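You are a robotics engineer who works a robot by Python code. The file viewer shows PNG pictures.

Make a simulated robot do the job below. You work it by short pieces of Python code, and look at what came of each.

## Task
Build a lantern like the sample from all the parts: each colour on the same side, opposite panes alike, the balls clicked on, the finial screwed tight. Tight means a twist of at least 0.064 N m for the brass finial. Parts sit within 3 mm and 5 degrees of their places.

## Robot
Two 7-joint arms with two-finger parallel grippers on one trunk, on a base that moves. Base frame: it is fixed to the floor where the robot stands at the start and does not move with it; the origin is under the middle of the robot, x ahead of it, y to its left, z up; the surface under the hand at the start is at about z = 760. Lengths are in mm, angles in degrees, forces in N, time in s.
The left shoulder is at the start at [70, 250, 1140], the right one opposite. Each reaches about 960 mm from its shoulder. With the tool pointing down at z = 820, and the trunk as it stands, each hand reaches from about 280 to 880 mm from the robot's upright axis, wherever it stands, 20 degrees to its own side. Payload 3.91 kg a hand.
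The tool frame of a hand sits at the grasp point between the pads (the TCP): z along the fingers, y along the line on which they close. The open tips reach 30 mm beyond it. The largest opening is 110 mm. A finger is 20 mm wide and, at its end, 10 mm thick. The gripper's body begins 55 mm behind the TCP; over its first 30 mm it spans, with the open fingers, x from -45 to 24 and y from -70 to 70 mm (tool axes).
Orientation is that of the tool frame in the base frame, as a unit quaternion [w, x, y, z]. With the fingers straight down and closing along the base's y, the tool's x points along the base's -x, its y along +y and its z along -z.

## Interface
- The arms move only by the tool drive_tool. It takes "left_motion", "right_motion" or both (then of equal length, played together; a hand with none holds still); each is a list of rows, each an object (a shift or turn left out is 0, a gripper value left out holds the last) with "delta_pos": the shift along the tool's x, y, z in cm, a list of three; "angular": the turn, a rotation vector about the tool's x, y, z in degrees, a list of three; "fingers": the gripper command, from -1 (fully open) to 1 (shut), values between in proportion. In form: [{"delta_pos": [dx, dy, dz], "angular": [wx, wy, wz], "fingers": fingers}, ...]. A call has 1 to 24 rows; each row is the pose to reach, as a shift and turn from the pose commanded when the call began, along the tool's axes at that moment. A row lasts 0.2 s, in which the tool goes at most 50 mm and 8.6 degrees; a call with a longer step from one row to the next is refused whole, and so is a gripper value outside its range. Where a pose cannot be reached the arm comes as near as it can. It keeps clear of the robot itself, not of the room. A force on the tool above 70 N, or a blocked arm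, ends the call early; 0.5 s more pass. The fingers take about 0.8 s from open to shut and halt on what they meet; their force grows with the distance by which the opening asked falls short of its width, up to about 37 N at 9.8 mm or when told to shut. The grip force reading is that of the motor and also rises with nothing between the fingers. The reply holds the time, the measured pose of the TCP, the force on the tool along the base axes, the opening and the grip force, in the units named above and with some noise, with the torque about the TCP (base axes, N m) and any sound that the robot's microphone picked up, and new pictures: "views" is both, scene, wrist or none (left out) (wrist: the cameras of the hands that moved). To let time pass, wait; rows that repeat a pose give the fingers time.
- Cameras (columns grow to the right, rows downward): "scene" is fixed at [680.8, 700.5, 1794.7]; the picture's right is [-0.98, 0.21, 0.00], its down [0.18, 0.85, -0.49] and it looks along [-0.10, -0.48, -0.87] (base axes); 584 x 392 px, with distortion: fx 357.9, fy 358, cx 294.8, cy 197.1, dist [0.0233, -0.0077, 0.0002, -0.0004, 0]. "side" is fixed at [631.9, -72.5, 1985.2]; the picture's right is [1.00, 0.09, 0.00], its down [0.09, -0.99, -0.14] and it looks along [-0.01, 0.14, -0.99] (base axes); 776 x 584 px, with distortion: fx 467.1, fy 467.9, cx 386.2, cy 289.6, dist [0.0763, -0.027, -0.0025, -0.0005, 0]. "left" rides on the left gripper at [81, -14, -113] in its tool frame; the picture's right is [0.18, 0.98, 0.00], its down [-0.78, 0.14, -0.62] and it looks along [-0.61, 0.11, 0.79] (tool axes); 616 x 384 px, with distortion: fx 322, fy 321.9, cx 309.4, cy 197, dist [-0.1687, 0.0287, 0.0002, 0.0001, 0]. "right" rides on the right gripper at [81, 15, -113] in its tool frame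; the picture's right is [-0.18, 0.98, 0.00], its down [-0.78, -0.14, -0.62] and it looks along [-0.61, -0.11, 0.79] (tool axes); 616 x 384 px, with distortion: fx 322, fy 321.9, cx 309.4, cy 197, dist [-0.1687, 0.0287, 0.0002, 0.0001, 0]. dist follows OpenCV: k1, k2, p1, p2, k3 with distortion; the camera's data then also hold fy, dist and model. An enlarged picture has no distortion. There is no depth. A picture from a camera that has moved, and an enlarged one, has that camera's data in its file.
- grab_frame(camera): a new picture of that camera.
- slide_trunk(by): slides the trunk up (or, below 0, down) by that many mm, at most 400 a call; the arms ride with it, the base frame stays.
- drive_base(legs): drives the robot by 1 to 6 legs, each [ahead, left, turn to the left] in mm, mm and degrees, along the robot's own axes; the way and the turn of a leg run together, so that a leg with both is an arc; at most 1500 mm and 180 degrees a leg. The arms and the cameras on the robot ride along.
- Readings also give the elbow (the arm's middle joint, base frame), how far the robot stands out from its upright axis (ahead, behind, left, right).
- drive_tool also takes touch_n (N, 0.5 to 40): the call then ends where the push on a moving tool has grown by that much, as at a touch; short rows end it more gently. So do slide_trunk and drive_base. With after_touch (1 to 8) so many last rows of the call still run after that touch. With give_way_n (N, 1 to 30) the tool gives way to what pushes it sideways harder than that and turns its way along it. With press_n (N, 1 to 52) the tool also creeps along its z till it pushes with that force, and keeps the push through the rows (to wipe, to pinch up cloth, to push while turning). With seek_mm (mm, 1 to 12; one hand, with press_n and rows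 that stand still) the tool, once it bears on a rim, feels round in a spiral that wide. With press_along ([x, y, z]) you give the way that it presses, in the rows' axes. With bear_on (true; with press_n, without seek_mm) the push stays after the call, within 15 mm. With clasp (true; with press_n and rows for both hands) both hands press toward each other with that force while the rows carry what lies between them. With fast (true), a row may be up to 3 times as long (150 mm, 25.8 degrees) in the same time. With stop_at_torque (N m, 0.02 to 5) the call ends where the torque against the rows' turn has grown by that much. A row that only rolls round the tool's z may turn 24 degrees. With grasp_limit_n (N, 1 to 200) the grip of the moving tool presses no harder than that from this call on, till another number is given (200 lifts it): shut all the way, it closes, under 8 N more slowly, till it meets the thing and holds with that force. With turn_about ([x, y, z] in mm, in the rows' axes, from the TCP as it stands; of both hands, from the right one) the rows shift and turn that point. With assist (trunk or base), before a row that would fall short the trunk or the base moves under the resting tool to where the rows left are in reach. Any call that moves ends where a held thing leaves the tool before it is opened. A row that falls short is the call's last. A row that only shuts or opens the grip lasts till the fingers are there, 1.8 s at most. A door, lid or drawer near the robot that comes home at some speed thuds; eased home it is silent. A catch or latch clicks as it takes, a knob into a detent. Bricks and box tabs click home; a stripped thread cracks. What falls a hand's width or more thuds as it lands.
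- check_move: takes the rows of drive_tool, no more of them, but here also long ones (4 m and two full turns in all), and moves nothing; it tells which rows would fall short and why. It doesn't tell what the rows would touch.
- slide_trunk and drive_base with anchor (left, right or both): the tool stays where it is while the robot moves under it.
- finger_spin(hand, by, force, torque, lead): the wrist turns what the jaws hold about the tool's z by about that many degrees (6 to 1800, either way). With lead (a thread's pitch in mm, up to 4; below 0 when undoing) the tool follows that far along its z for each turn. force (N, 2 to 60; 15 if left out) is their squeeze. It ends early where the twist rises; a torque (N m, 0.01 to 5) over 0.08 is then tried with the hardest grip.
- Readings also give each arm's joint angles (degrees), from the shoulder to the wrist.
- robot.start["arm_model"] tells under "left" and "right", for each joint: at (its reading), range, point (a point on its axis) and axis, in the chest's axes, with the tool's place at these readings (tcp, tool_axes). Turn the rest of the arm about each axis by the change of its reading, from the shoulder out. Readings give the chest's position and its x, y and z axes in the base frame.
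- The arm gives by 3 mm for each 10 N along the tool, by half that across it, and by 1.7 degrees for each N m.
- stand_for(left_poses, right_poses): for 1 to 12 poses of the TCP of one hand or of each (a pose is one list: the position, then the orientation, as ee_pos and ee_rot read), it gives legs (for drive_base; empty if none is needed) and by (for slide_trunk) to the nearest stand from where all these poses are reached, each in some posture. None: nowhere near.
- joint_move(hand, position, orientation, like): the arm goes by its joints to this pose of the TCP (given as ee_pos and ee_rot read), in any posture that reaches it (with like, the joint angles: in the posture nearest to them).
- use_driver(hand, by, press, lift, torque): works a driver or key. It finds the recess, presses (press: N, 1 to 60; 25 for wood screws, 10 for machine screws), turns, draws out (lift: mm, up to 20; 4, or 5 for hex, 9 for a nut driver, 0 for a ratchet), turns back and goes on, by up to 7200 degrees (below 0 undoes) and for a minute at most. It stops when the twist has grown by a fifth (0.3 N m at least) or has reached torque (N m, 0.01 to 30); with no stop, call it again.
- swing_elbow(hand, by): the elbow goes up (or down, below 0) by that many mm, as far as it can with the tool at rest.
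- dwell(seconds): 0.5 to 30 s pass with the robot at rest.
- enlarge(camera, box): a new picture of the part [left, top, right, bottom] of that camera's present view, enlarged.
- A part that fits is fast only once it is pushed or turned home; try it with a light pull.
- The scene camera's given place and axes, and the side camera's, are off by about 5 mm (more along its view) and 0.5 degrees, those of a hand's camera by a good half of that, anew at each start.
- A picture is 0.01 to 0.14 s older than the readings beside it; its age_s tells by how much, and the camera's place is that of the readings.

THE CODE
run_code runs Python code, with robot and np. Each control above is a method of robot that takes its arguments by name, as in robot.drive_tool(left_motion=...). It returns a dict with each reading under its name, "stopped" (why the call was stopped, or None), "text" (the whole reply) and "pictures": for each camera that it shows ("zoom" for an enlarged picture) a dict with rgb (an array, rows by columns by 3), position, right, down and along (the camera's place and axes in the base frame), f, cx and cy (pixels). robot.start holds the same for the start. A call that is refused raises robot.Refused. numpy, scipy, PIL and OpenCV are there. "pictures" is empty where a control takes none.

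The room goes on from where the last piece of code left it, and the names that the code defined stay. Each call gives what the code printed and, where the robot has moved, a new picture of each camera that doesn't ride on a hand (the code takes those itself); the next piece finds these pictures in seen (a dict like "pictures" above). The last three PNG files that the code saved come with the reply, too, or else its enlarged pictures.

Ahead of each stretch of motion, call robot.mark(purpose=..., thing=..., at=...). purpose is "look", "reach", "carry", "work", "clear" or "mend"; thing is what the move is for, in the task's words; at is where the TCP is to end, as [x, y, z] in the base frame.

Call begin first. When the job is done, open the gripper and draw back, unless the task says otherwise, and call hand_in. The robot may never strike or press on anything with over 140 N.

Request:
begin()

```text
The code runs in /workdir/runs/start0.
t: 0.0
left_ee_pos: [473.6, 392.2, 1155.8]
left_ee_rot: [0.0, 0.0, 1.0, -0.002]
left_force: [-0.3, -0.2, 0.1]
left_wrist_torque: [0.0, -0.01, 0.0]
left_grip_width: 109.9
left_gripper_force: 0.1
left_joint angles: [-14.9, 124.7, 26.9, 110.5, 124.2, -85.7, 32.1]
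left_elbow: [148.2, 574.2, 1363.5]
right_ee_pos: [487.8, -111.8, 1128.6]
right_ee_rot: [-0.001, 0.0, 1.0, 0.0]
right_force: [1.1, 0.7, 0.3]
right_wrist_torque: [0.02, -0.03, 0.0]
right_grip_width: 110.1
right_gripper_force: 0.1
right_joint angles: [99.1, 33.4, -72.3, 110.5, -74.4, 108.2, -99.2]
right_elbow: [410.3, -456.2, 1197.6]
trunk travel left (down, up): [-575.0, 365.0]
robot x, y, heading: [5.6, -2.0, 0.1]
stands out: [533.0, 290.0, 662.0, 530.0]
chest position: [3.2, 0.8, 1139.3]
chest axes: [[1.0, 0.0, -0.0033], [0.0, 1.0, -0.0008], [0.0033, 0.0008, 1.0]]
at 0 s; pictures: scene, side
```

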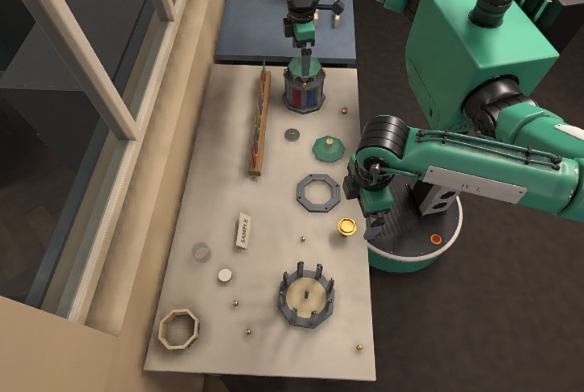

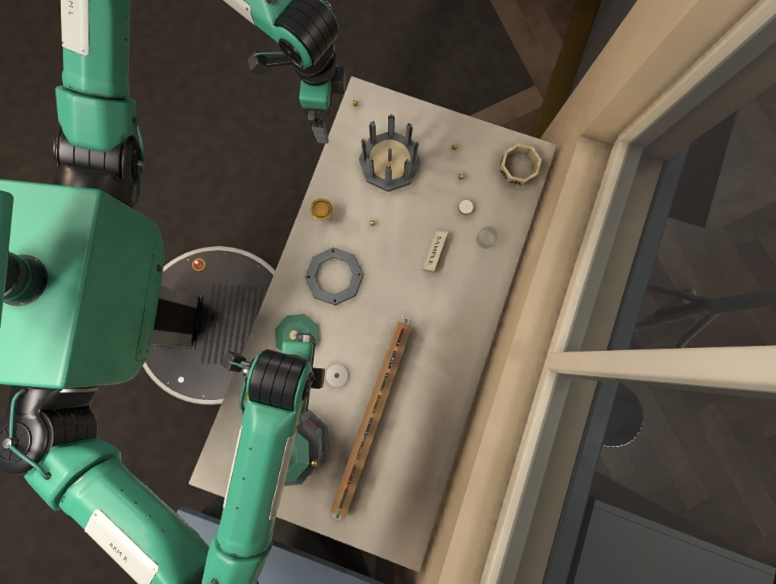

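```python
from PIL import Image
import cv2, json
print(robot.start.keys())
print({k:(v if k!='rgb' else v.shape) for k,v in robot.start['pictures']['side'].items()})
def save(p,name):
    Image.fromarray(np.asarray(p['rgb']).astype(np.uint8)).save(name)
Z={}
def zoom(cam,box,name):
    r=robot.enlarge(camera=cam,box=box)
    p=r['pictures']['zoom']; save(p,name+'.png'); Z[name]=p
    print(name,{k:(v if k!='rgb' else v.shape) for k,v in p.items()})
    return p
zoom('scene',[250,40,370,130],'a')
zoom('scene',[255,235,375,345],'b')
zoom('scene',[260,115,380,250],'c')
```

```text
dict_keys(['stopped', 'text', 't', 'left_ee_pos', 'left_ee_rot', 'left_force', 'left_wrist_torque', 'left_grip_width', 'left_gripper_force', 'left_joint angles', 'left_elbow', 'right_ee_pos', 'right_ee_rot', 'right_force', 'right_wrist_torque', 'right_grip_width', 'right_gripper_force', 'right_joint angles', 'right_elbow', 'trunk travel left (down, up)', 'robot x, y, heading', 'stands out', 'chest position', 'chest axes', 'pictures', 'arm_model'])
{'position': array([ 631.9,  -72.5, 1985.2]), 'right': array([0.9963, 0.0861, 0.    ]), 'down': array([ 0.0852, -0.986 , -0.143 ]), 'along': array([-0.0123,  0.1425, -0.9897]), 'f': 467.1, 'cx': 386.2, 'cy': 289.6, 'fy': 467.9, 'dist': array([ 0.0763, -0.027 , -0.0025, -0.0005,  0.    ]), 'model': 'radial', 'age_s': 0.077, 'rgb': (584, 776, 3)}
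a {'position': array([ 680.8,  700.5, 1794.7]), 'right': array([-0.9782,  0.2076,  0.    ]), 'down': array([ 0.1812,  0.8536, -0.4884]), 'along': array([-0.1014, -0.4778, -0.8726]), 'f': 1566.9, 'cx': 225.4, 'cy': 684.7, 'age_s': 0.091, 'rgb': (391, 584, 3)}
b {'position': array([ 680.8,  700.5, 1794.7]), 'right': array([-0.9782,  0.2076,  0.    ]), 'down': array([ 0.1812,  0.8536, -0.4884]), 'along': array([-0.1014, -0.4778, -0.8726]), 'f': 1280.4, 'cx': 219.8, 'cy': -135.5, 'age_s': 0.091, 'rgb': (391, 584, 3)}
c {'position': array([ 680.8,  700.5, 1794.7]), 'right': array([-0.9782,  0.2076,  0.    ]), 'down': array([ 0.1812,  0.8536, -0.4884]), 'along': array([-0.1014, -0.4778, -0.8726]), 'f': 1038.6, 'cx': 218.9, 'cy': 238.0, 'age_s': 0.091, 'rgb': (391, 584, 3)}
at 0 s; pictures: a.png, b.png, c.png
```

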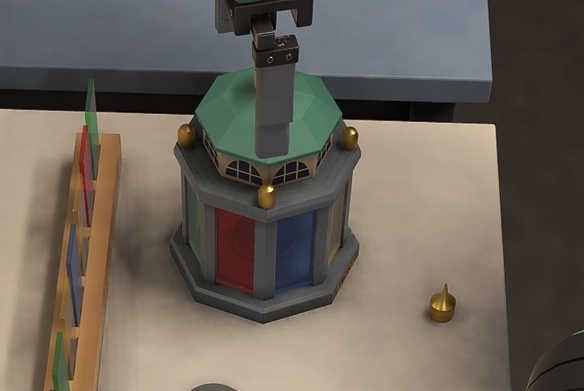

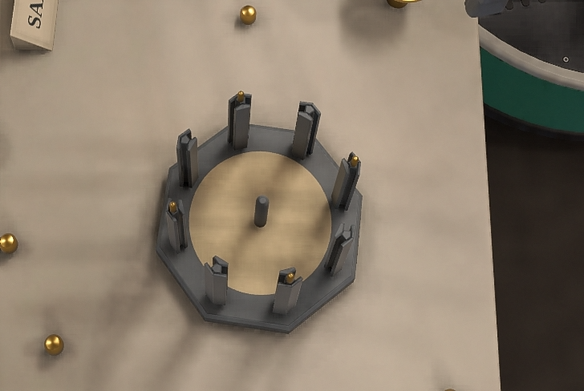

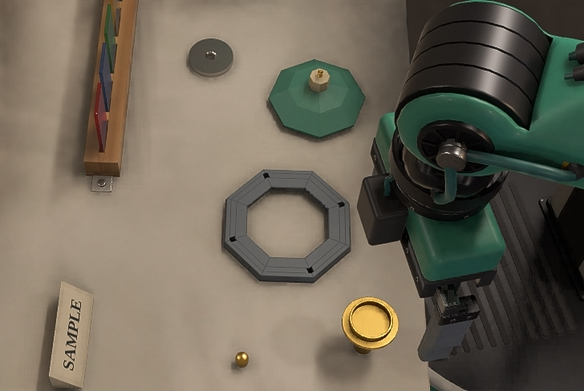

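```python
zoom('scene',[145,230,265,360],'a')
zoom('scene',[225,50,305,190],'b')
zoom('side',[345,90,545,250],'c')
```

```text
a {'position': array([ 680.8,  700.5, 1794.7]), 'right': array([-0.9782,  0.2076,  0.    ]), 'down': array([ 0.1812,  0.8536, -0.4884]), 'along': array([-0.1014, -0.4778, -0.8726]), 'f': 1083.1, 'cx': 562.4, 'cy': -99.1, 'age_s': 0.091, 'rgb': (391, 584, 3)}
b {'position': array([ 680.8,  700.5, 1794.7]), 'right': array([-0.9782,  0.2076,  0.    ]), 'down': array([ 0.1812,  0.8536, -0.4884]), 'along': array([-0.1014, -0.4778, -0.8726]), 'f': 1004.5, 'cx': 375.4, 'cy': 411.2, 'age_s': 0.091, 'rgb': (391, 584, 3)}
c {'position': array([ 631.9,  -72.5, 1985.2]), 'right': array([0.9963, 0.0861, 0.    ]), 'down': array([ 0.0852, -0.986 , -0.143 ]), 'along': array([-0.0123,  0.1425, -0.9897]), 'f': 1736.4, 'cx': 171.8, 'cy': 728.6, 'age_s': 0.077, 'rgb': (584, 776, 3)}
at 0 s; pictures: a.png, b.png, c.png
```

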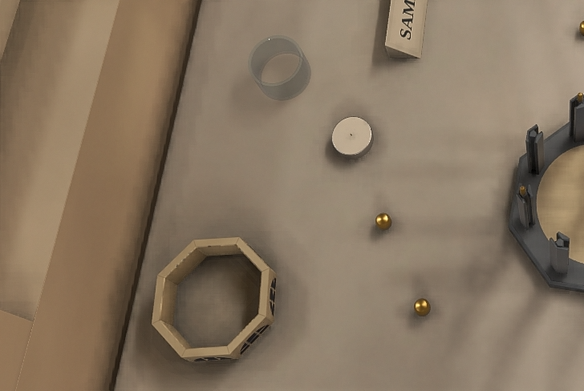

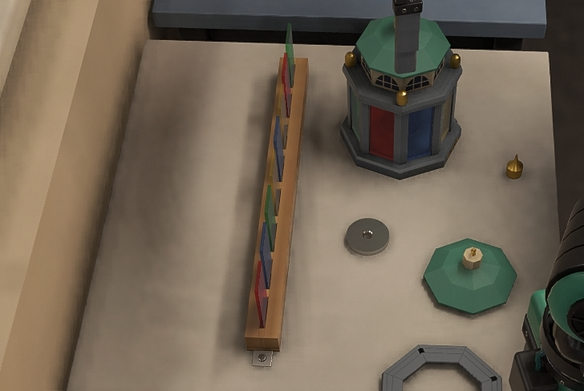

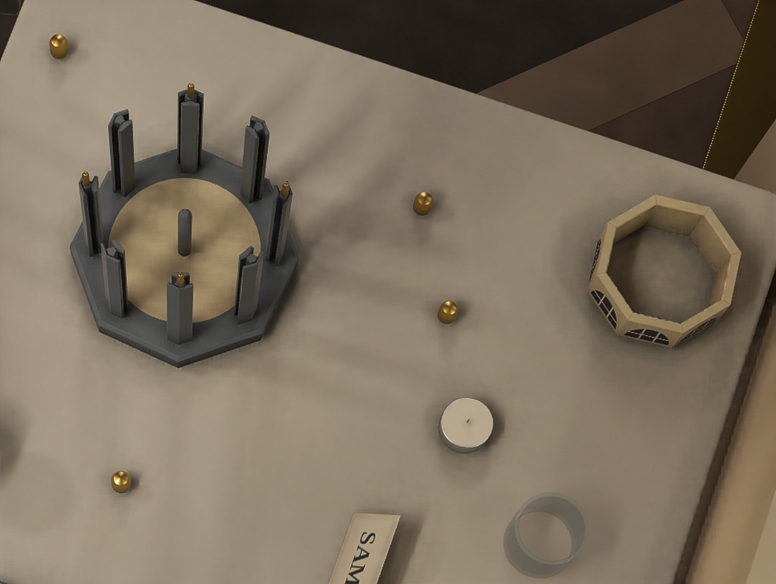

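```python
zoom('side',[260,395,370,500],'a')
zoom('side',[310,310,430,530],'b')
zoom('side',[260,180,400,400],'c')
```

```text
a {'position': array([ 631.9,  -72.5, 1985.2]), 'right': array([0.9963, 0.0861, 0.    ]), 'down': array([ 0.0852, -0.986 , -0.143 ]), 'along': array([-0.0123,  0.1425, -0.9897]), 'f': 2640.1, 'cx': 786.9, 'cy': -590.9, 'age_s': 0.077, 'rgb': (584, 776, 3)}
b {'position': array([ 631.9,  -72.5, 1985.2]), 'right': array([0.9963, 0.0861, 0.    ]), 'down': array([ 0.0852, -0.986 , -0.143 ]), 'along': array([-0.0123,  0.1425, -0.9897]), 'f': 1260.4, 'cx': 431.4, 'cy': -55.0, 'age_s': 0.077, 'rgb': (584, 776, 3)}
c {'position': array([ 631.9,  -72.5, 1985.2]), 'right': array([0.9963, 0.0861, 0.    ]), 'down': array([ 0.0852, -0.986 , -0.143 ]), 'along': array([-0.0123,  0.1425, -0.9897]), 'f': 1246.6, 'cx': 536.8, 'cy': 290.1, 'age_s': 0.077, 'rgb': (584, 776, 3)}
at 0 s; pictures: a.png, b.png, c.png
```

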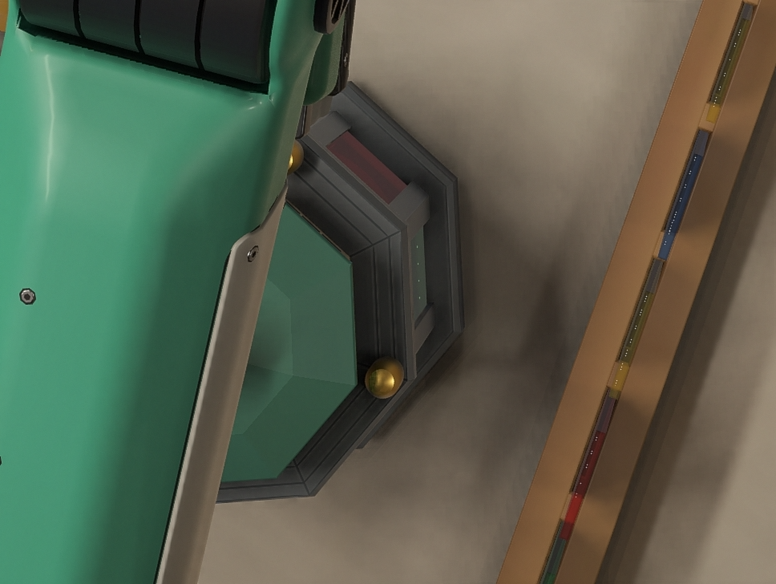

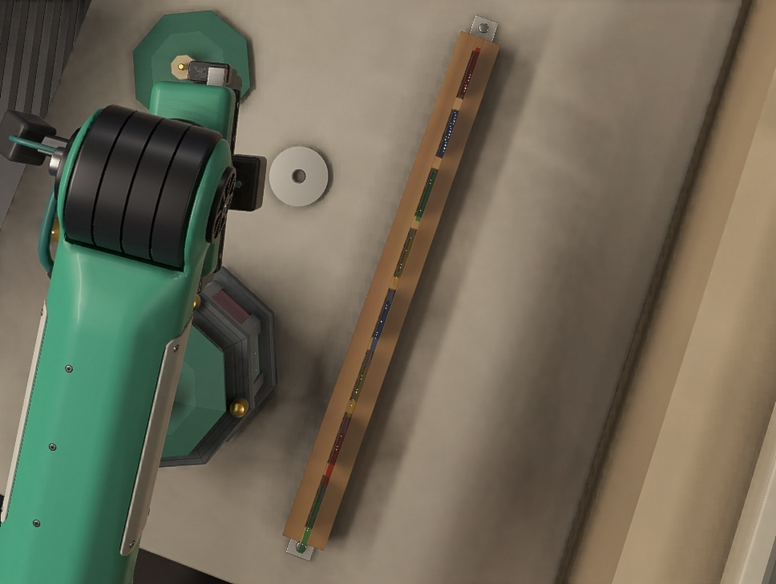

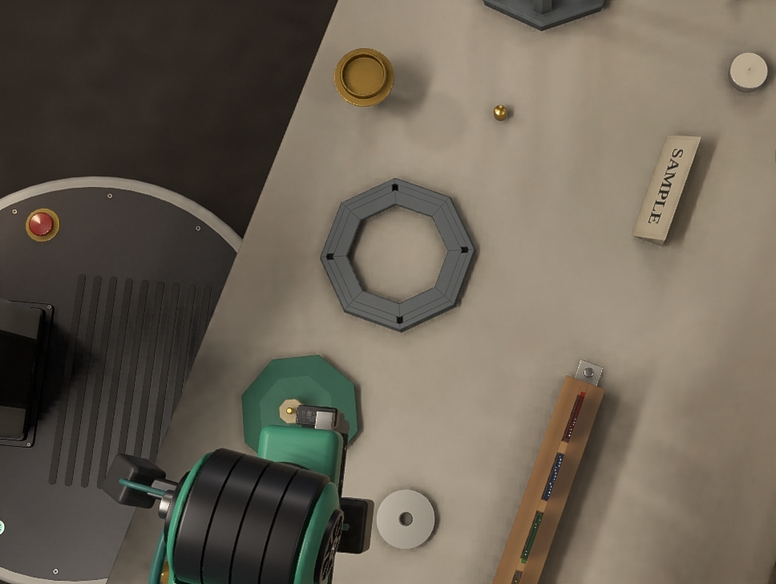

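```python
for c in ['left','right']:
    r=robot.grab_frame(camera=c)
    p=r['pictures'][c]; save(p,c+'.png'); Z[c+'0']=p
    print({k:(v if k!='rgb' else v.shape) for k,v in p.items()})
print(robot.start['arm_model'])
```

```text
{'position': array([ 394.6,  378.8, 1268.2]), 'right': array([-0.1796,  0.9837, -0.003 ]), 'down': array([0.7752, 0.1434, 0.6152]), 'along': array([ 0.6056,  0.1083, -0.7884]), 'f': 322.0, 'cx': 309.4, 'cy': 197.0, 'fy': 321.9, 'dist': array([-1.687e-01,  2.870e-02,  2.000e-04,  1.000e-04,  0.000e+00]), 'model': 'radial', 'age_s': 0.047, 'rgb': (384, 616, 3)}
{'position': array([ 407.4,  -95.6, 1243.1]), 'right': array([1.791e-01, 9.838e-01, 2.000e-04]), 'down': array([ 0.7755, -0.1413,  0.6154]), 'along': array([ 0.6055, -0.1101, -0.7883]), 'f': 322.0, 'cx': 309.4, 'cy': 197.0, 'fy': 321.9, 'dist': array([-1.687e-01,  2.870e-02,  2.000e-04,  1.000e-04,  0.000e+00]), 'model': 'radial', 'age_s': 0.04, 'rgb': (384, 616, 3)}
{'left': {'at': [-14.89, 124.72, 26.9, 110.46, 124.16, -85.73, 32.07], 'range': [[-66.0, 170.0], [-23.0, 147.0], [-147.0, 147.0], [2.0, 144.0], [-164.0, 164.0], [-115.0, 115.0], [-172.0, 172.0]], 'point': [[66.2, 173.5, 0.7], [66.2, 249.1, 0.8], [83.6, 347.6, 66.9], [143.2, 572.5, 224.0], [252.7, 523.5, 227.3], [465.6, 390.5, 210.1], [466.0, 390.5, 155.1]], 'axis': [[0.0, -1.0, -0.0008], [0.9673, 0.0002, -0.2537], [-0.1445, -0.8215, -0.5516], [0.2516, 0.5086, -0.8234], [-0.8461, 0.5287, 0.0681], [-0.5301, -0.8479, -0.0037], [-0.0075, 0.0003, 1.0]], 'slides': [False, False, False, False, False, False, False], 'tcp': [467.0, 390.4, 20.1], 'tool_axes': [[-1.0, -0.001, -0.0075], [-0.001, 1.0, -0.0003], [0.0075, -0.0003, -1.0]]}, 'right': {'at': [99.06, 33.44, -72.33, 110.51, -74.44, 108.17, -99.24], 'range': [[-66.0, 170.0], [-23.0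, 147.0], [-147.0, 147.0], [2.0, 144.0], [-164.0, 164.0], [-115.0, 115.0], [-172.0, 172.0]], 'point': [[66.2, -175.3, 0.4], [66.2, -250.9, 0.3], [165.0, -317.1, 16.4], [405.0, -455.5, 61.5], [441.7, -349.3, 103.8], [479.7, -113.4, 182.7], [480.0, -113.4, 127.7]], 'axis': [[0.0, -1.0, -0.0008], [0.1608, 0.0008, -0.987], [0.8236, -0.5512, 0.1337], [-0.3183, -0.2541, 0.9133], [0.1511, 0.9375, 0.3135], [-0.987, 0.1609, -0.0055], [0.0057, 0.0008, -1.0]], 'slides': [False, False, False, False, False, False, False], 'tcp': [480.8, -113.2, -7.3], 'tool_axes': [[-1.0, 0.0004, -0.0057], [0.0004, 1.0, 0.0008], [0.0057, 0.0008, -1.0]]}}
at 0 s; pictures: left.png, right.png
```

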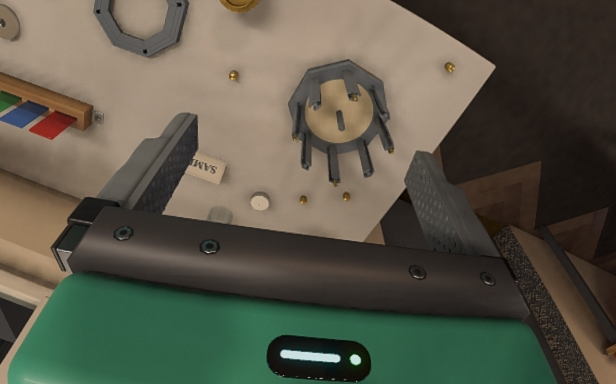

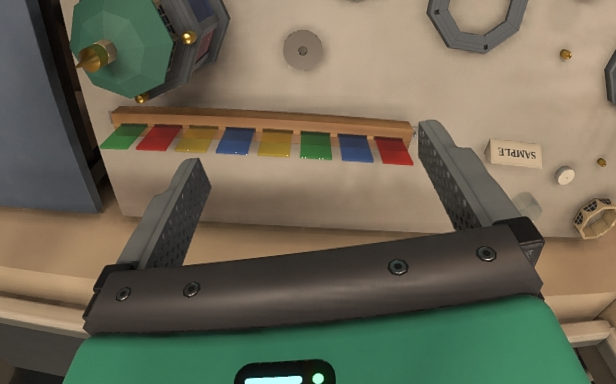

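```python
zoom('scene',[272,70,338,120],'a')
zoom('right',[60,0,240,120],'b')
zoom('right',[90,90,430,200],'c')
```

```text
a {'position': array([ 680.8,  700.5, 1794.7]), 'right': array([-0.9782,  0.2076,  0.    ]), 'down': array([ 0.1812,  0.8536, -0.4884]), 'along': array([-0.1014, -0.4778, -0.8726]), 'f': 2812.7, 'cx': 211.7, 'cy': 996.2, 'age_s': 0.091, 'rgb': (391, 584, 3)}
b {'position': array([ 407.4,  -95.6, 1243.1]), 'right': array([1.791e-01, 9.838e-01, 2.000e-04]), 'down': array([ 0.7755, -0.1413,  0.6154]), 'along': array([ 0.6055, -0.1101, -0.7883]), 'f': 755.6, 'cx': 750.8, 'cy': 568.9, 'age_s': 0.04, 'rgb': (385, 616, 3)}
c {'position': array([ 407.4,  -95.6, 1243.1]), 'right': array([1.791e-01, 9.838e-01, 2.000e-04]), 'down': array([ 0.7755, -0.1413,  0.6154]), 'along': array([ 0.6055, -0.1101, -0.7883]), 'f': 533.4, 'cx': 407.0, 'cy': 289.1, 'age_s': 0.04, 'rgb': (385, 616, 3)}
at 0 s; pictures: a.png, b.png, c.png
```

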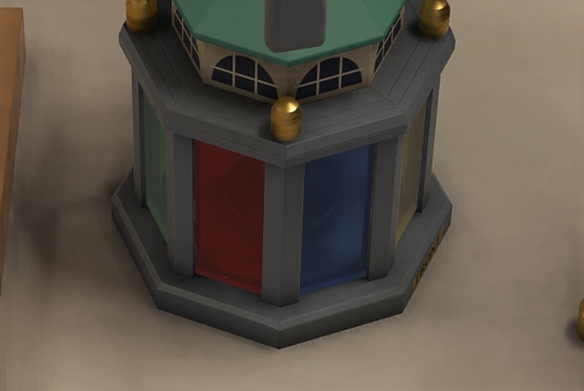

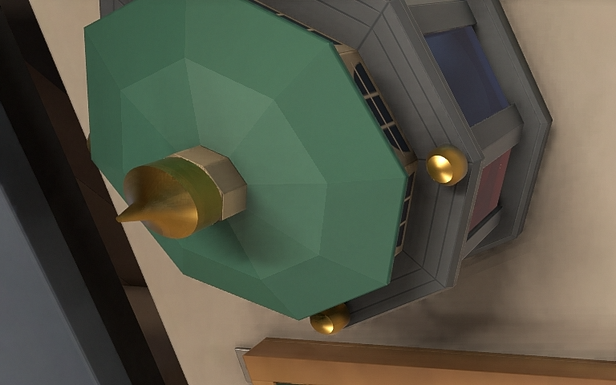

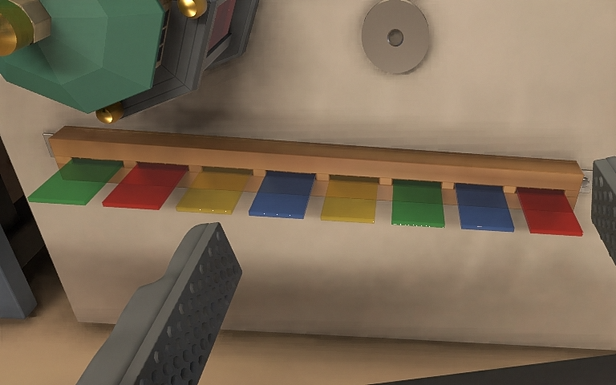

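```python
zoom('scene',[270,255,345,335],'a')
zoom('side',[352,108,428,198],'b')
zoom('left',[275,50,410,190],'c')
```

```text
a {'position': array([ 680.8,  700.5, 1794.7]), 'right': array([-0.9782,  0.2076,  0.    ]), 'down': array([ 0.1812,  0.8536, -0.4884]), 'along': array([-0.1014, -0.4778, -0.8726]), 'f': 1761.5, 'cx': 229.4, 'cy': -284.8, 'age_s': 0.091, 'rgb': (391, 584, 3)}
b {'position': array([ 631.9,  -72.5, 1985.2]), 'right': array([0.9963, 0.0861, 0.    ]), 'down': array([ 0.0852, -0.986 , -0.143 ]), 'along': array([-0.0123,  0.1425, -0.9897]), 'f': 3103.5, 'cx': 362.6, 'cy': 1188.3, 'age_s': 0.077, 'rgb': (584, 776, 3)}
c {'position': array([ 394.6,  378.8, 1268.2]), 'right': array([-0.1796,  0.9837, -0.003 ]), 'down': array([0.7752, 0.1434, 0.6152]), 'along': array([ 0.6056,  0.1083, -0.7884]), 'f': 834.4, 'cx': 216.4, 'cy': 403.1, 'age_s': 0.047, 'rgb': (385, 616, 3)}
at 0 s; pictures: a.png, b.png, c.png
```

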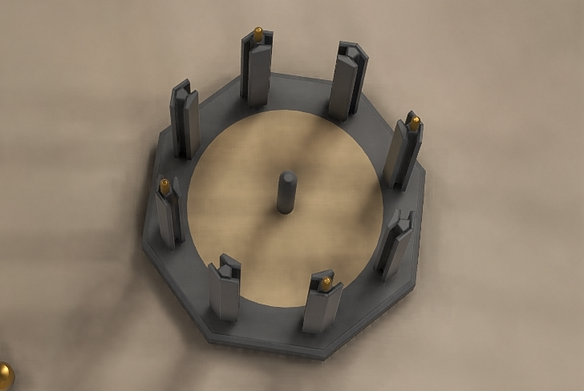

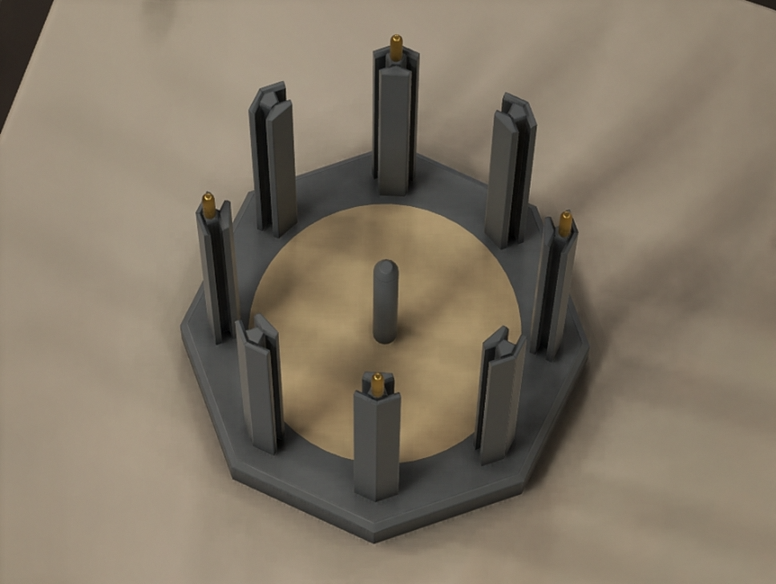

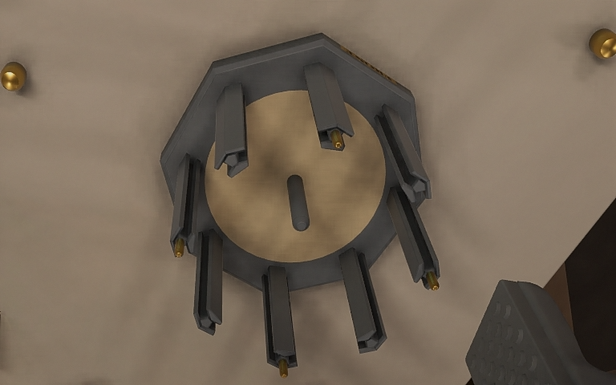

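```python
acc=[]
for i in range(12):
    p=robot.enlarge(camera='scene',box=[284,84,326,112])['pictures']['zoom']
    acc.append(p['rgb'].astype(float))
print(p['f'], np.abs(acc[0]-acc[1]).mean())
m=np.mean(acc,0)
im=np.clip((m/110.)**0.8*255,0,255).astype(np.uint8)
Image.fromarray(im).resize((1168,782),Image.BICUBIC).save('a.png')
g=m.sum(2)
gl=g-cv2.GaussianBlur(g,(0,0),25)
Image.fromarray(np.clip(128+cv2.GaussianBlur(gl,(0,0),1.5)*10,0,255).astype(np.uint8)).resize((1168,782),Image.BICUBIC).save('b.png')
```

```text
4983.7 0.8012968737226874
at 0 s; pictures: a.png, b.png
```

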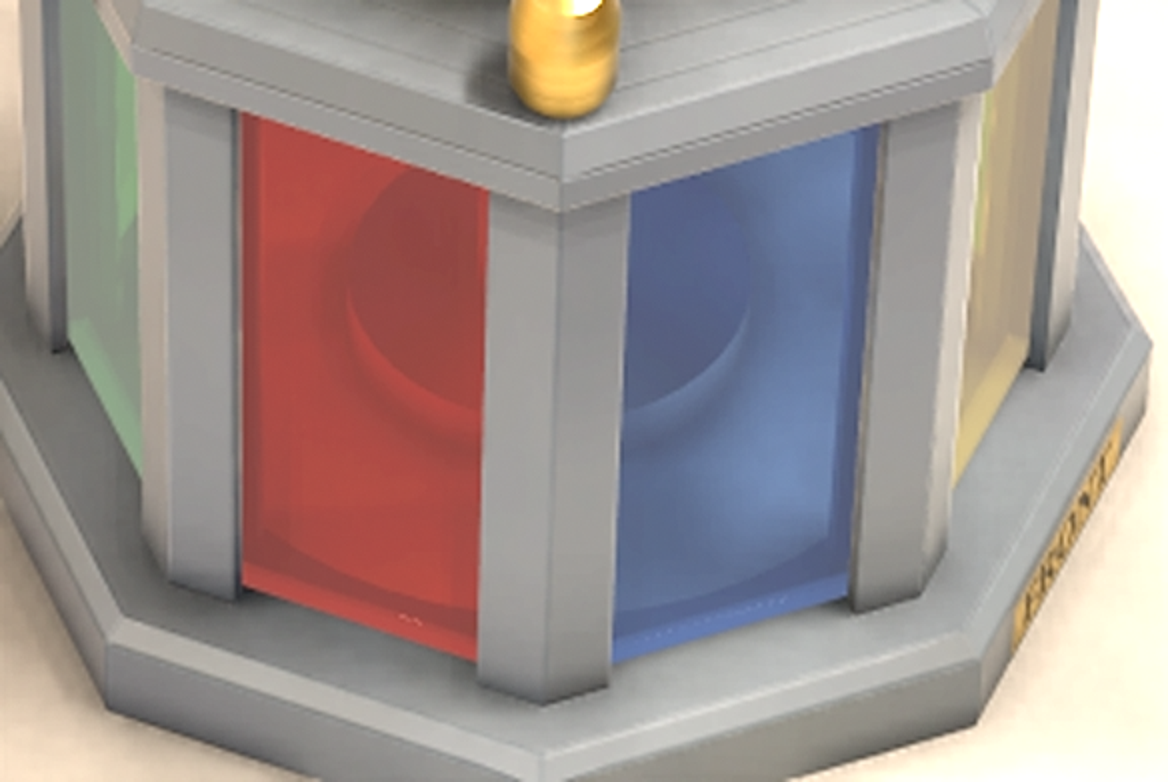

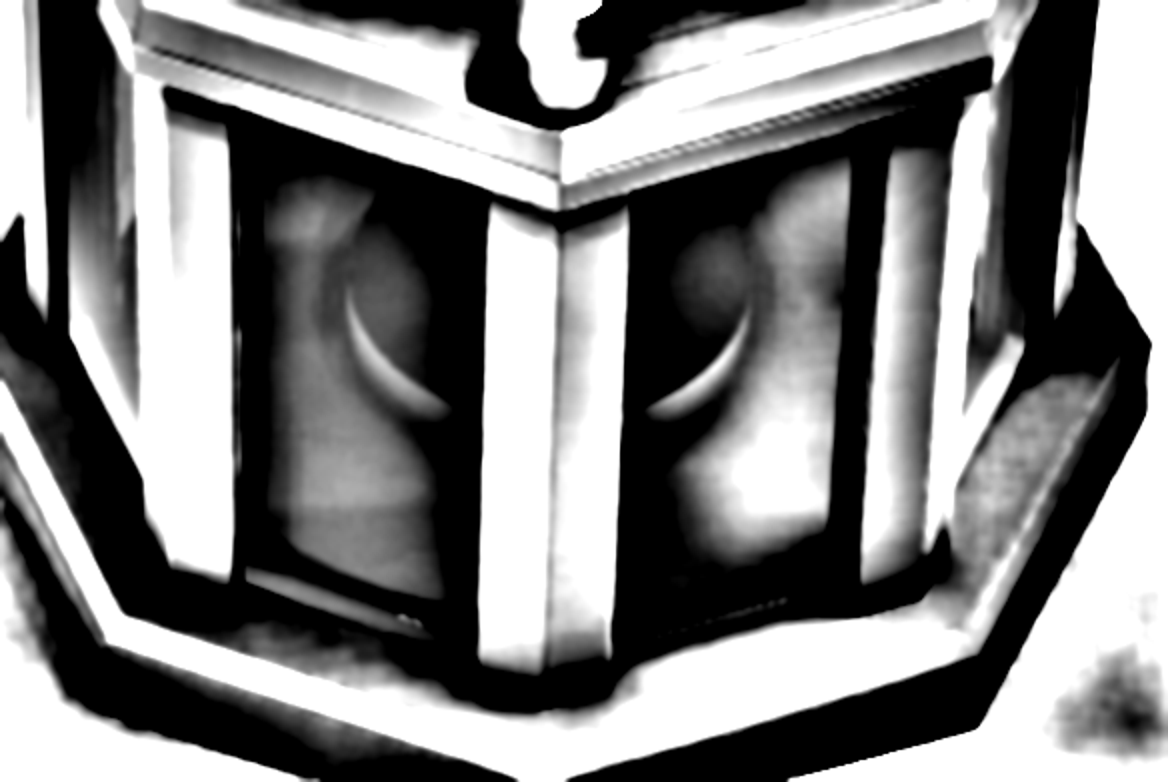

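```python
from scipy.spatial.transform import Rotation as Rot
from scipy.optimize import least_squares
np.set_printoptions(precision=2,suppress=True,linewidth=160)
def camR(p):
    R=np.array([p['right'],p['down'],p['along']],float).T
    U,_,Vt=np.linalg.svd(R); return U@Vt
def proj(p,P):
    P=np.atleast_2d(np.asarray(P,float))
    q=(P-p['position'])@camR(p)
    x=q[:,0]/q[:,2]; y=q[:,1]/q[:,2]
    if 'dist' in p and p['dist'] is not None:
        k1,k2,p1,p2,k3=p['dist']; r2=x*x+y*y
        s=1+k1*r2+k2*r2*r2+k3*r2**3
        x,y=x*s+2*p1*x*y+p2*(r2+2*x*x), y*s+p1*(r2+2*y*y)+2*p2*x*y
    return np.stack([p['f']*x+p['cx'],p.get('fy',p['f'])*y+p['cy']],1)
def ray(p,uv):
    uv=np.atleast_2d(np.asarray(uv,float))
    if 'dist' in p and p['dist'] is not None:
        K=np.array([[p['f'],0,p['cx']],[0,p.get('fy',p['f']),p['cy']],[0,0,1]])
        xy=cv2.undistortPointsIter(uv.reshape(-1,1,2),K,np.asarray(p['dist'],float),None,None,(cv2.TERM_CRITERIA_COUNT|cv2.TERM_CRITERIA_EPS,50,1e-9)).reshape(-1,2)
    else:
        xy=(uv-[p['cx'],p['cy']])/p['f']
    d=np.c_[xy,np.ones(len(xy))]@camR(p).T
    return d/np.linalg.norm(d,axis=1,keepdims=True)
def onz(p,uv,z):
    d=ray(p,uv); t=(z-p['position'][2])/d[:,2]
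    r=p['position']+d*t[:,None]
    return r[0] if len(r)==1 else r
def tri(obs):
    A=np.zeros((3,3));b=np.zeros(3)
    for p,uv in obs:
        d=ray(p,uv)[0]; M=np.eye(3)-np.outer(d,d); A+=M; b+=M@p['position']
    X=np.linalg.solve(A,b)
    return X,[round(float(np.linalg.norm(np.cross(X-p['position'],ray(p,uv)[0]))),2) for p,uv in obs]
S=robot.start['pictures']['side']; C=robot.start['pictures']['scene']
raw={'side':S,'scene':C,'left':Z['left0'],'right':Z['right0']}
for n,a,b in [('ballA',(355,103),(359,347)),('ballB',(454.5,147),(248.5,332)),('ballC',(461,176),(236,303)),('ballD',(372,222),(303,239)),('candle',(466,206),(225,275)),('glass',(486,237),(201,251)),('drum',(520,163),(179,329)),('holder',(321,208),(347,226)),('ring',(334,276),(318,192)),('disc',(336,375),(292,134)),('roofstud',(293,335),(329,141)),('pin',(390,151),(306,292))]:
    print(n,*tri([(S,a),(C,b)]))
print('finial',onz(C,(344,111),768))
print('sample',onz(C,(303,97),775))
print('table corners',onz(S,[(351,76),(556,145),(419,571),(189,484)],760))
print('table corners',onz(C,[(376,380),(145,369),(215,64),(357,68)],760))
```

```text
ballA [486.   618.54 754.84] [0.91, 0.91]
ballB [771.65 518.24 749.05] [0.87, 0.87]
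ballC [794.67 434.59 754.72] [0.96, 0.96]
ballD [564.43 284.41 757.75] [1.93, 1.93]
candle [814.12 349.2  761.37] [2.1, 2.1]
glass [872.6  264.9  773.56] [4.11, 4.11]
drum [949.38 475.52 773.65] [2.87, 2.87]
holder [432.55 293.32 813.87] [1.52, 1.52]
ring [477.32 128.64 755.72] [2.55, 2.55]
disc [ 511.08 -128.77  758.95] [4.2, 4.2]
roofstud [397.91 -37.7  801.64] [4.35, 4.35]
pin [597.29 461.   816.61] [1.46, 1.46]
finial [ 301.28 -188.84  768.  ]
sample [ 439.29 -284.65  775.  ]
table corners [[ 467.44  692.95  760.  ]
 [1043.86  539.23  760.  ]
 [ 753.61 -566.97  760.  ]
 [ 176.73 -417.54  760.  ]]
table corners [[ 468.35  702.61  760.  ]
 [1046.55  552.94  760.  ]
 [ 753.58 -555.9   760.  ]
 [ 181.96 -410.83  760.  ]]
at 0 s; pictures: none, as the robot has not moved
```

```python
from PIL import ImageDraw
import os
def zoomat(cam,P,half,n=3,rawp=None):
    p=rawp or raw[cam]
    uv=proj(p,P)[0]; dist=(np.asarray(P)-p['position'])@camR(p)[:,2]
    h=half*p['f']/dist
    H,W=p['rgb'].shape[:2]
    box=[max(0,uv[0]-h),max(0,uv[1]-h),min(W,uv[0]+h),min(H,uv[1]+h)]
    box=[int(round(b)) for b in box]
    acc=[]
    for i in range(n):
        z=robot.enlarge(camera=cam,box=box)['pictures']['zoom']; acc.append(z['rgb'].astype(float))
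    z=dict(z); z['rgb']=np.clip(np.mean(acc,0),0,255).astype(np.uint8); z['cam']=cam
    return z
def show(p,name,scale=1,gamma=0.75,grid=50,crop=None,lines=None,pts=None):
    im=(255*(p['rgb']/255.)**gamma).astype(np.uint8)
    H,W=im.shape[:2]
    x0,y0,x1,y1=crop or (0,0,W,H)
    I=Image.fromarray(im).crop((x0,y0,x1,y1)).resize((int((x1-x0)*scale),int((y1-y0)*scale)),Image.BICUBIC)
    d=ImageDraw.Draw(I)
    T=lambda u,v:((u-x0+0.5)*scale-0.5,(v-y0+0.5)*scale-0.5)
    if grid:
        for u in range((x0//grid+1)*grid,x1,grid):
            a=T(u,0)[0]; d.line([(a,0),(a,6)],fill=(255,255,0)); d.text((a+2,6),str(u),fill=(255,255,0))
        for v in range((y0//grid+1)*grid,y1,grid):
            a=T(0,v)[1]; d.line([(0,a),(6,a)],fill=(255,255,0)); d.text((8,a-5),str(v),fill=(255,255,0))
    for L in (lines or []):
        d.line([T(*q) for q in L],fill=(255,0,255),width=1)
    for q in (pts if pts is not None else []):
        a,b=T(*q); d.line([(a-4,b),(a+4,b)],fill=(0,255,255)); d.line([(a,b-4),(a,b+4)],fill=(0,255,255))
    if name: I.save(name+'.png')
    return I
def mosaic(ims,name,cols=2):
    w=max(i.size[0] for i in ims);h=max(i.size[1] for i in ims)
    M=Image.new('RGB',(w*cols,h*((len(ims)+cols-1)//cols)))
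    for k,i in enumerate(ims): M.paste(i,((k%cols)*w,(k//cols)*h))
    M.save(name+'.png')
obj={'base':([598,461,800],115),'ring':([477,128,760],90),'roof':([398,-38,780],70),'holder':([432,293,790],60),'drum':([949,475,775],75),'glass':([872,265,775],55),'candle':([814,349,762],50),'disc':([511,-129,759],50),'finial':([301,-189,768],50),'sample':([440,-285,830],140),
 'ballA':([486,618,756],45),'ballB':([772,518,756],45),'ballC':([795,435,756],45),'ballD':([564,284,756],45)}
V={}
for k,(P,h) in obj.items():
    for cam in ['side','scene']:
        V[k,cam]=zoomat(cam,P,h)
mosaic([show(V[k,'scene'],None) for k in ['holder','glass','candle','disc']],'a')
mosaic([show(V[k,'scene'],None) for k in ['roof','finial','drum','ring']],'b')
mosaic([show(V[k,'side'],None) for k in ['holder','glass','drum','ring']],'c')
```

```text
at 0 s; pictures: a.png, b.png, c.png
```

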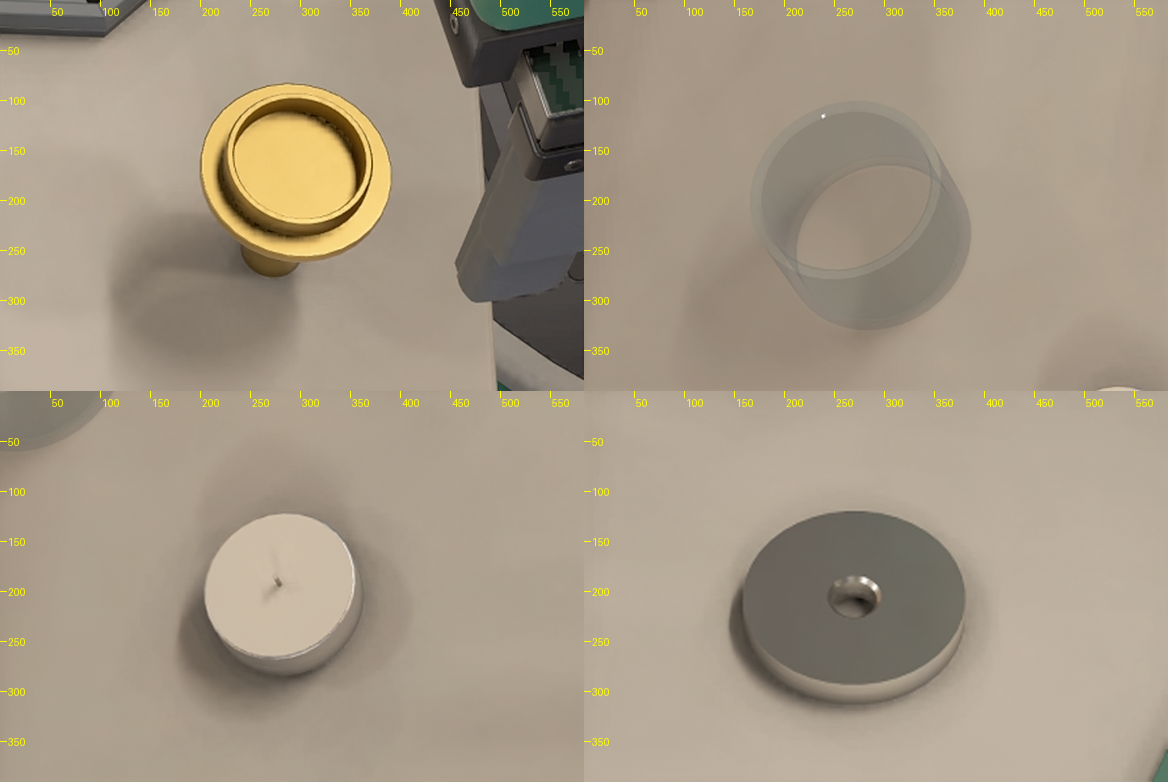

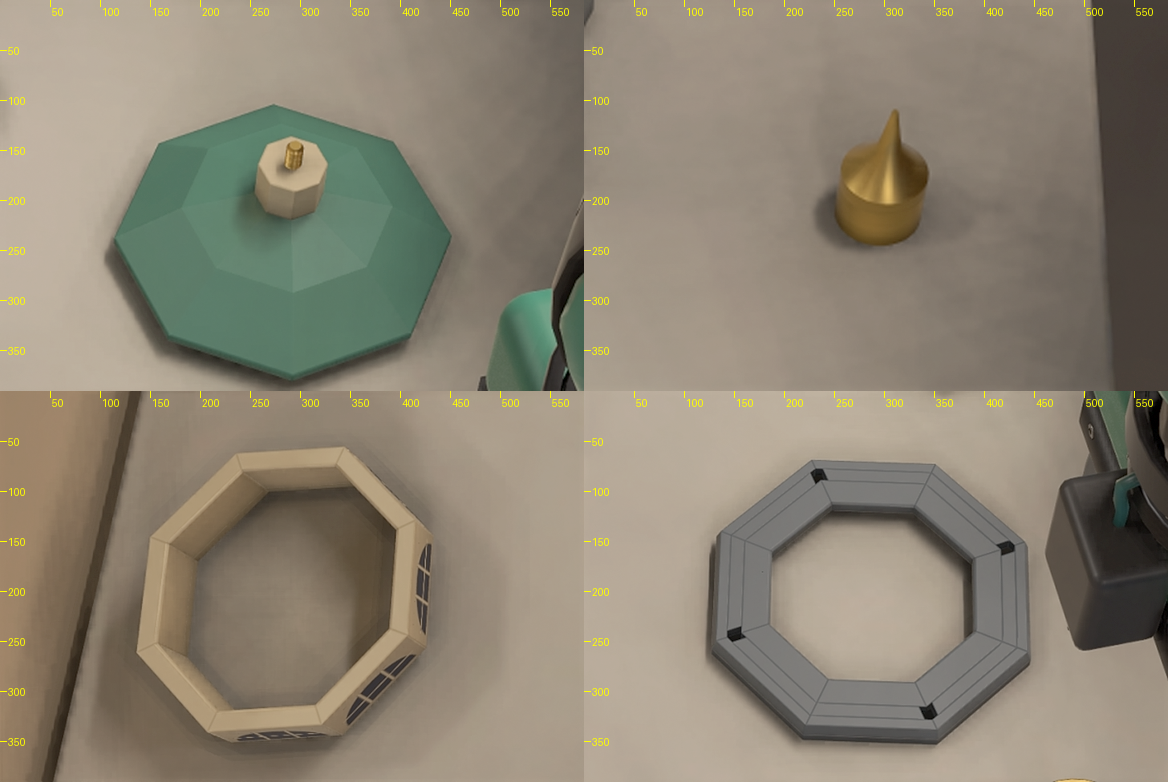

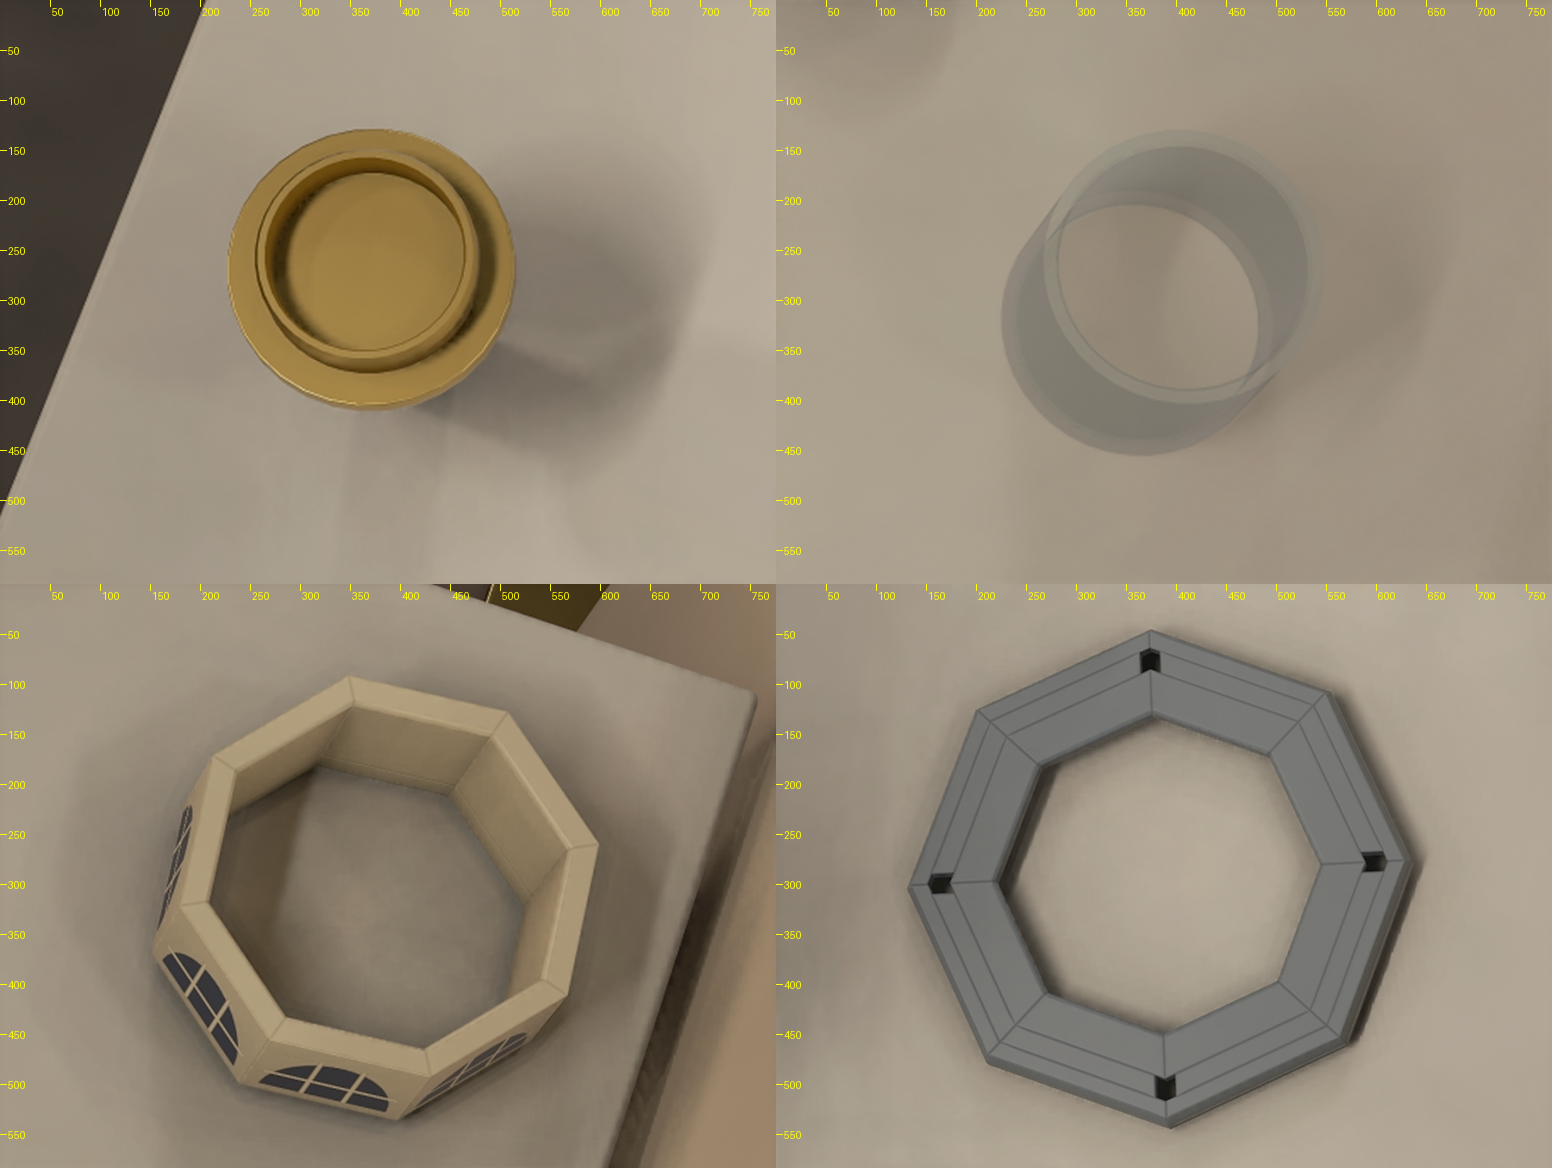

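```python
for k in ['base','ballA','ballB','ballC','ballD','candle','ring','disc','holder']:
    V[k,'left']=zoomat('left',*obj[k])
for k in ['ballD','candle','ring','disc','drum','sample']:
    V[k,'right']=zoomat('right',*obj[k])
show(V['base','side'],'a',scale=1.5);show(V['base','scene'],'b',scale=2);show(V['base','left'],'c',scale=2)
```

```text
at 0 s; pictures: a.png, b.png, c.png
```

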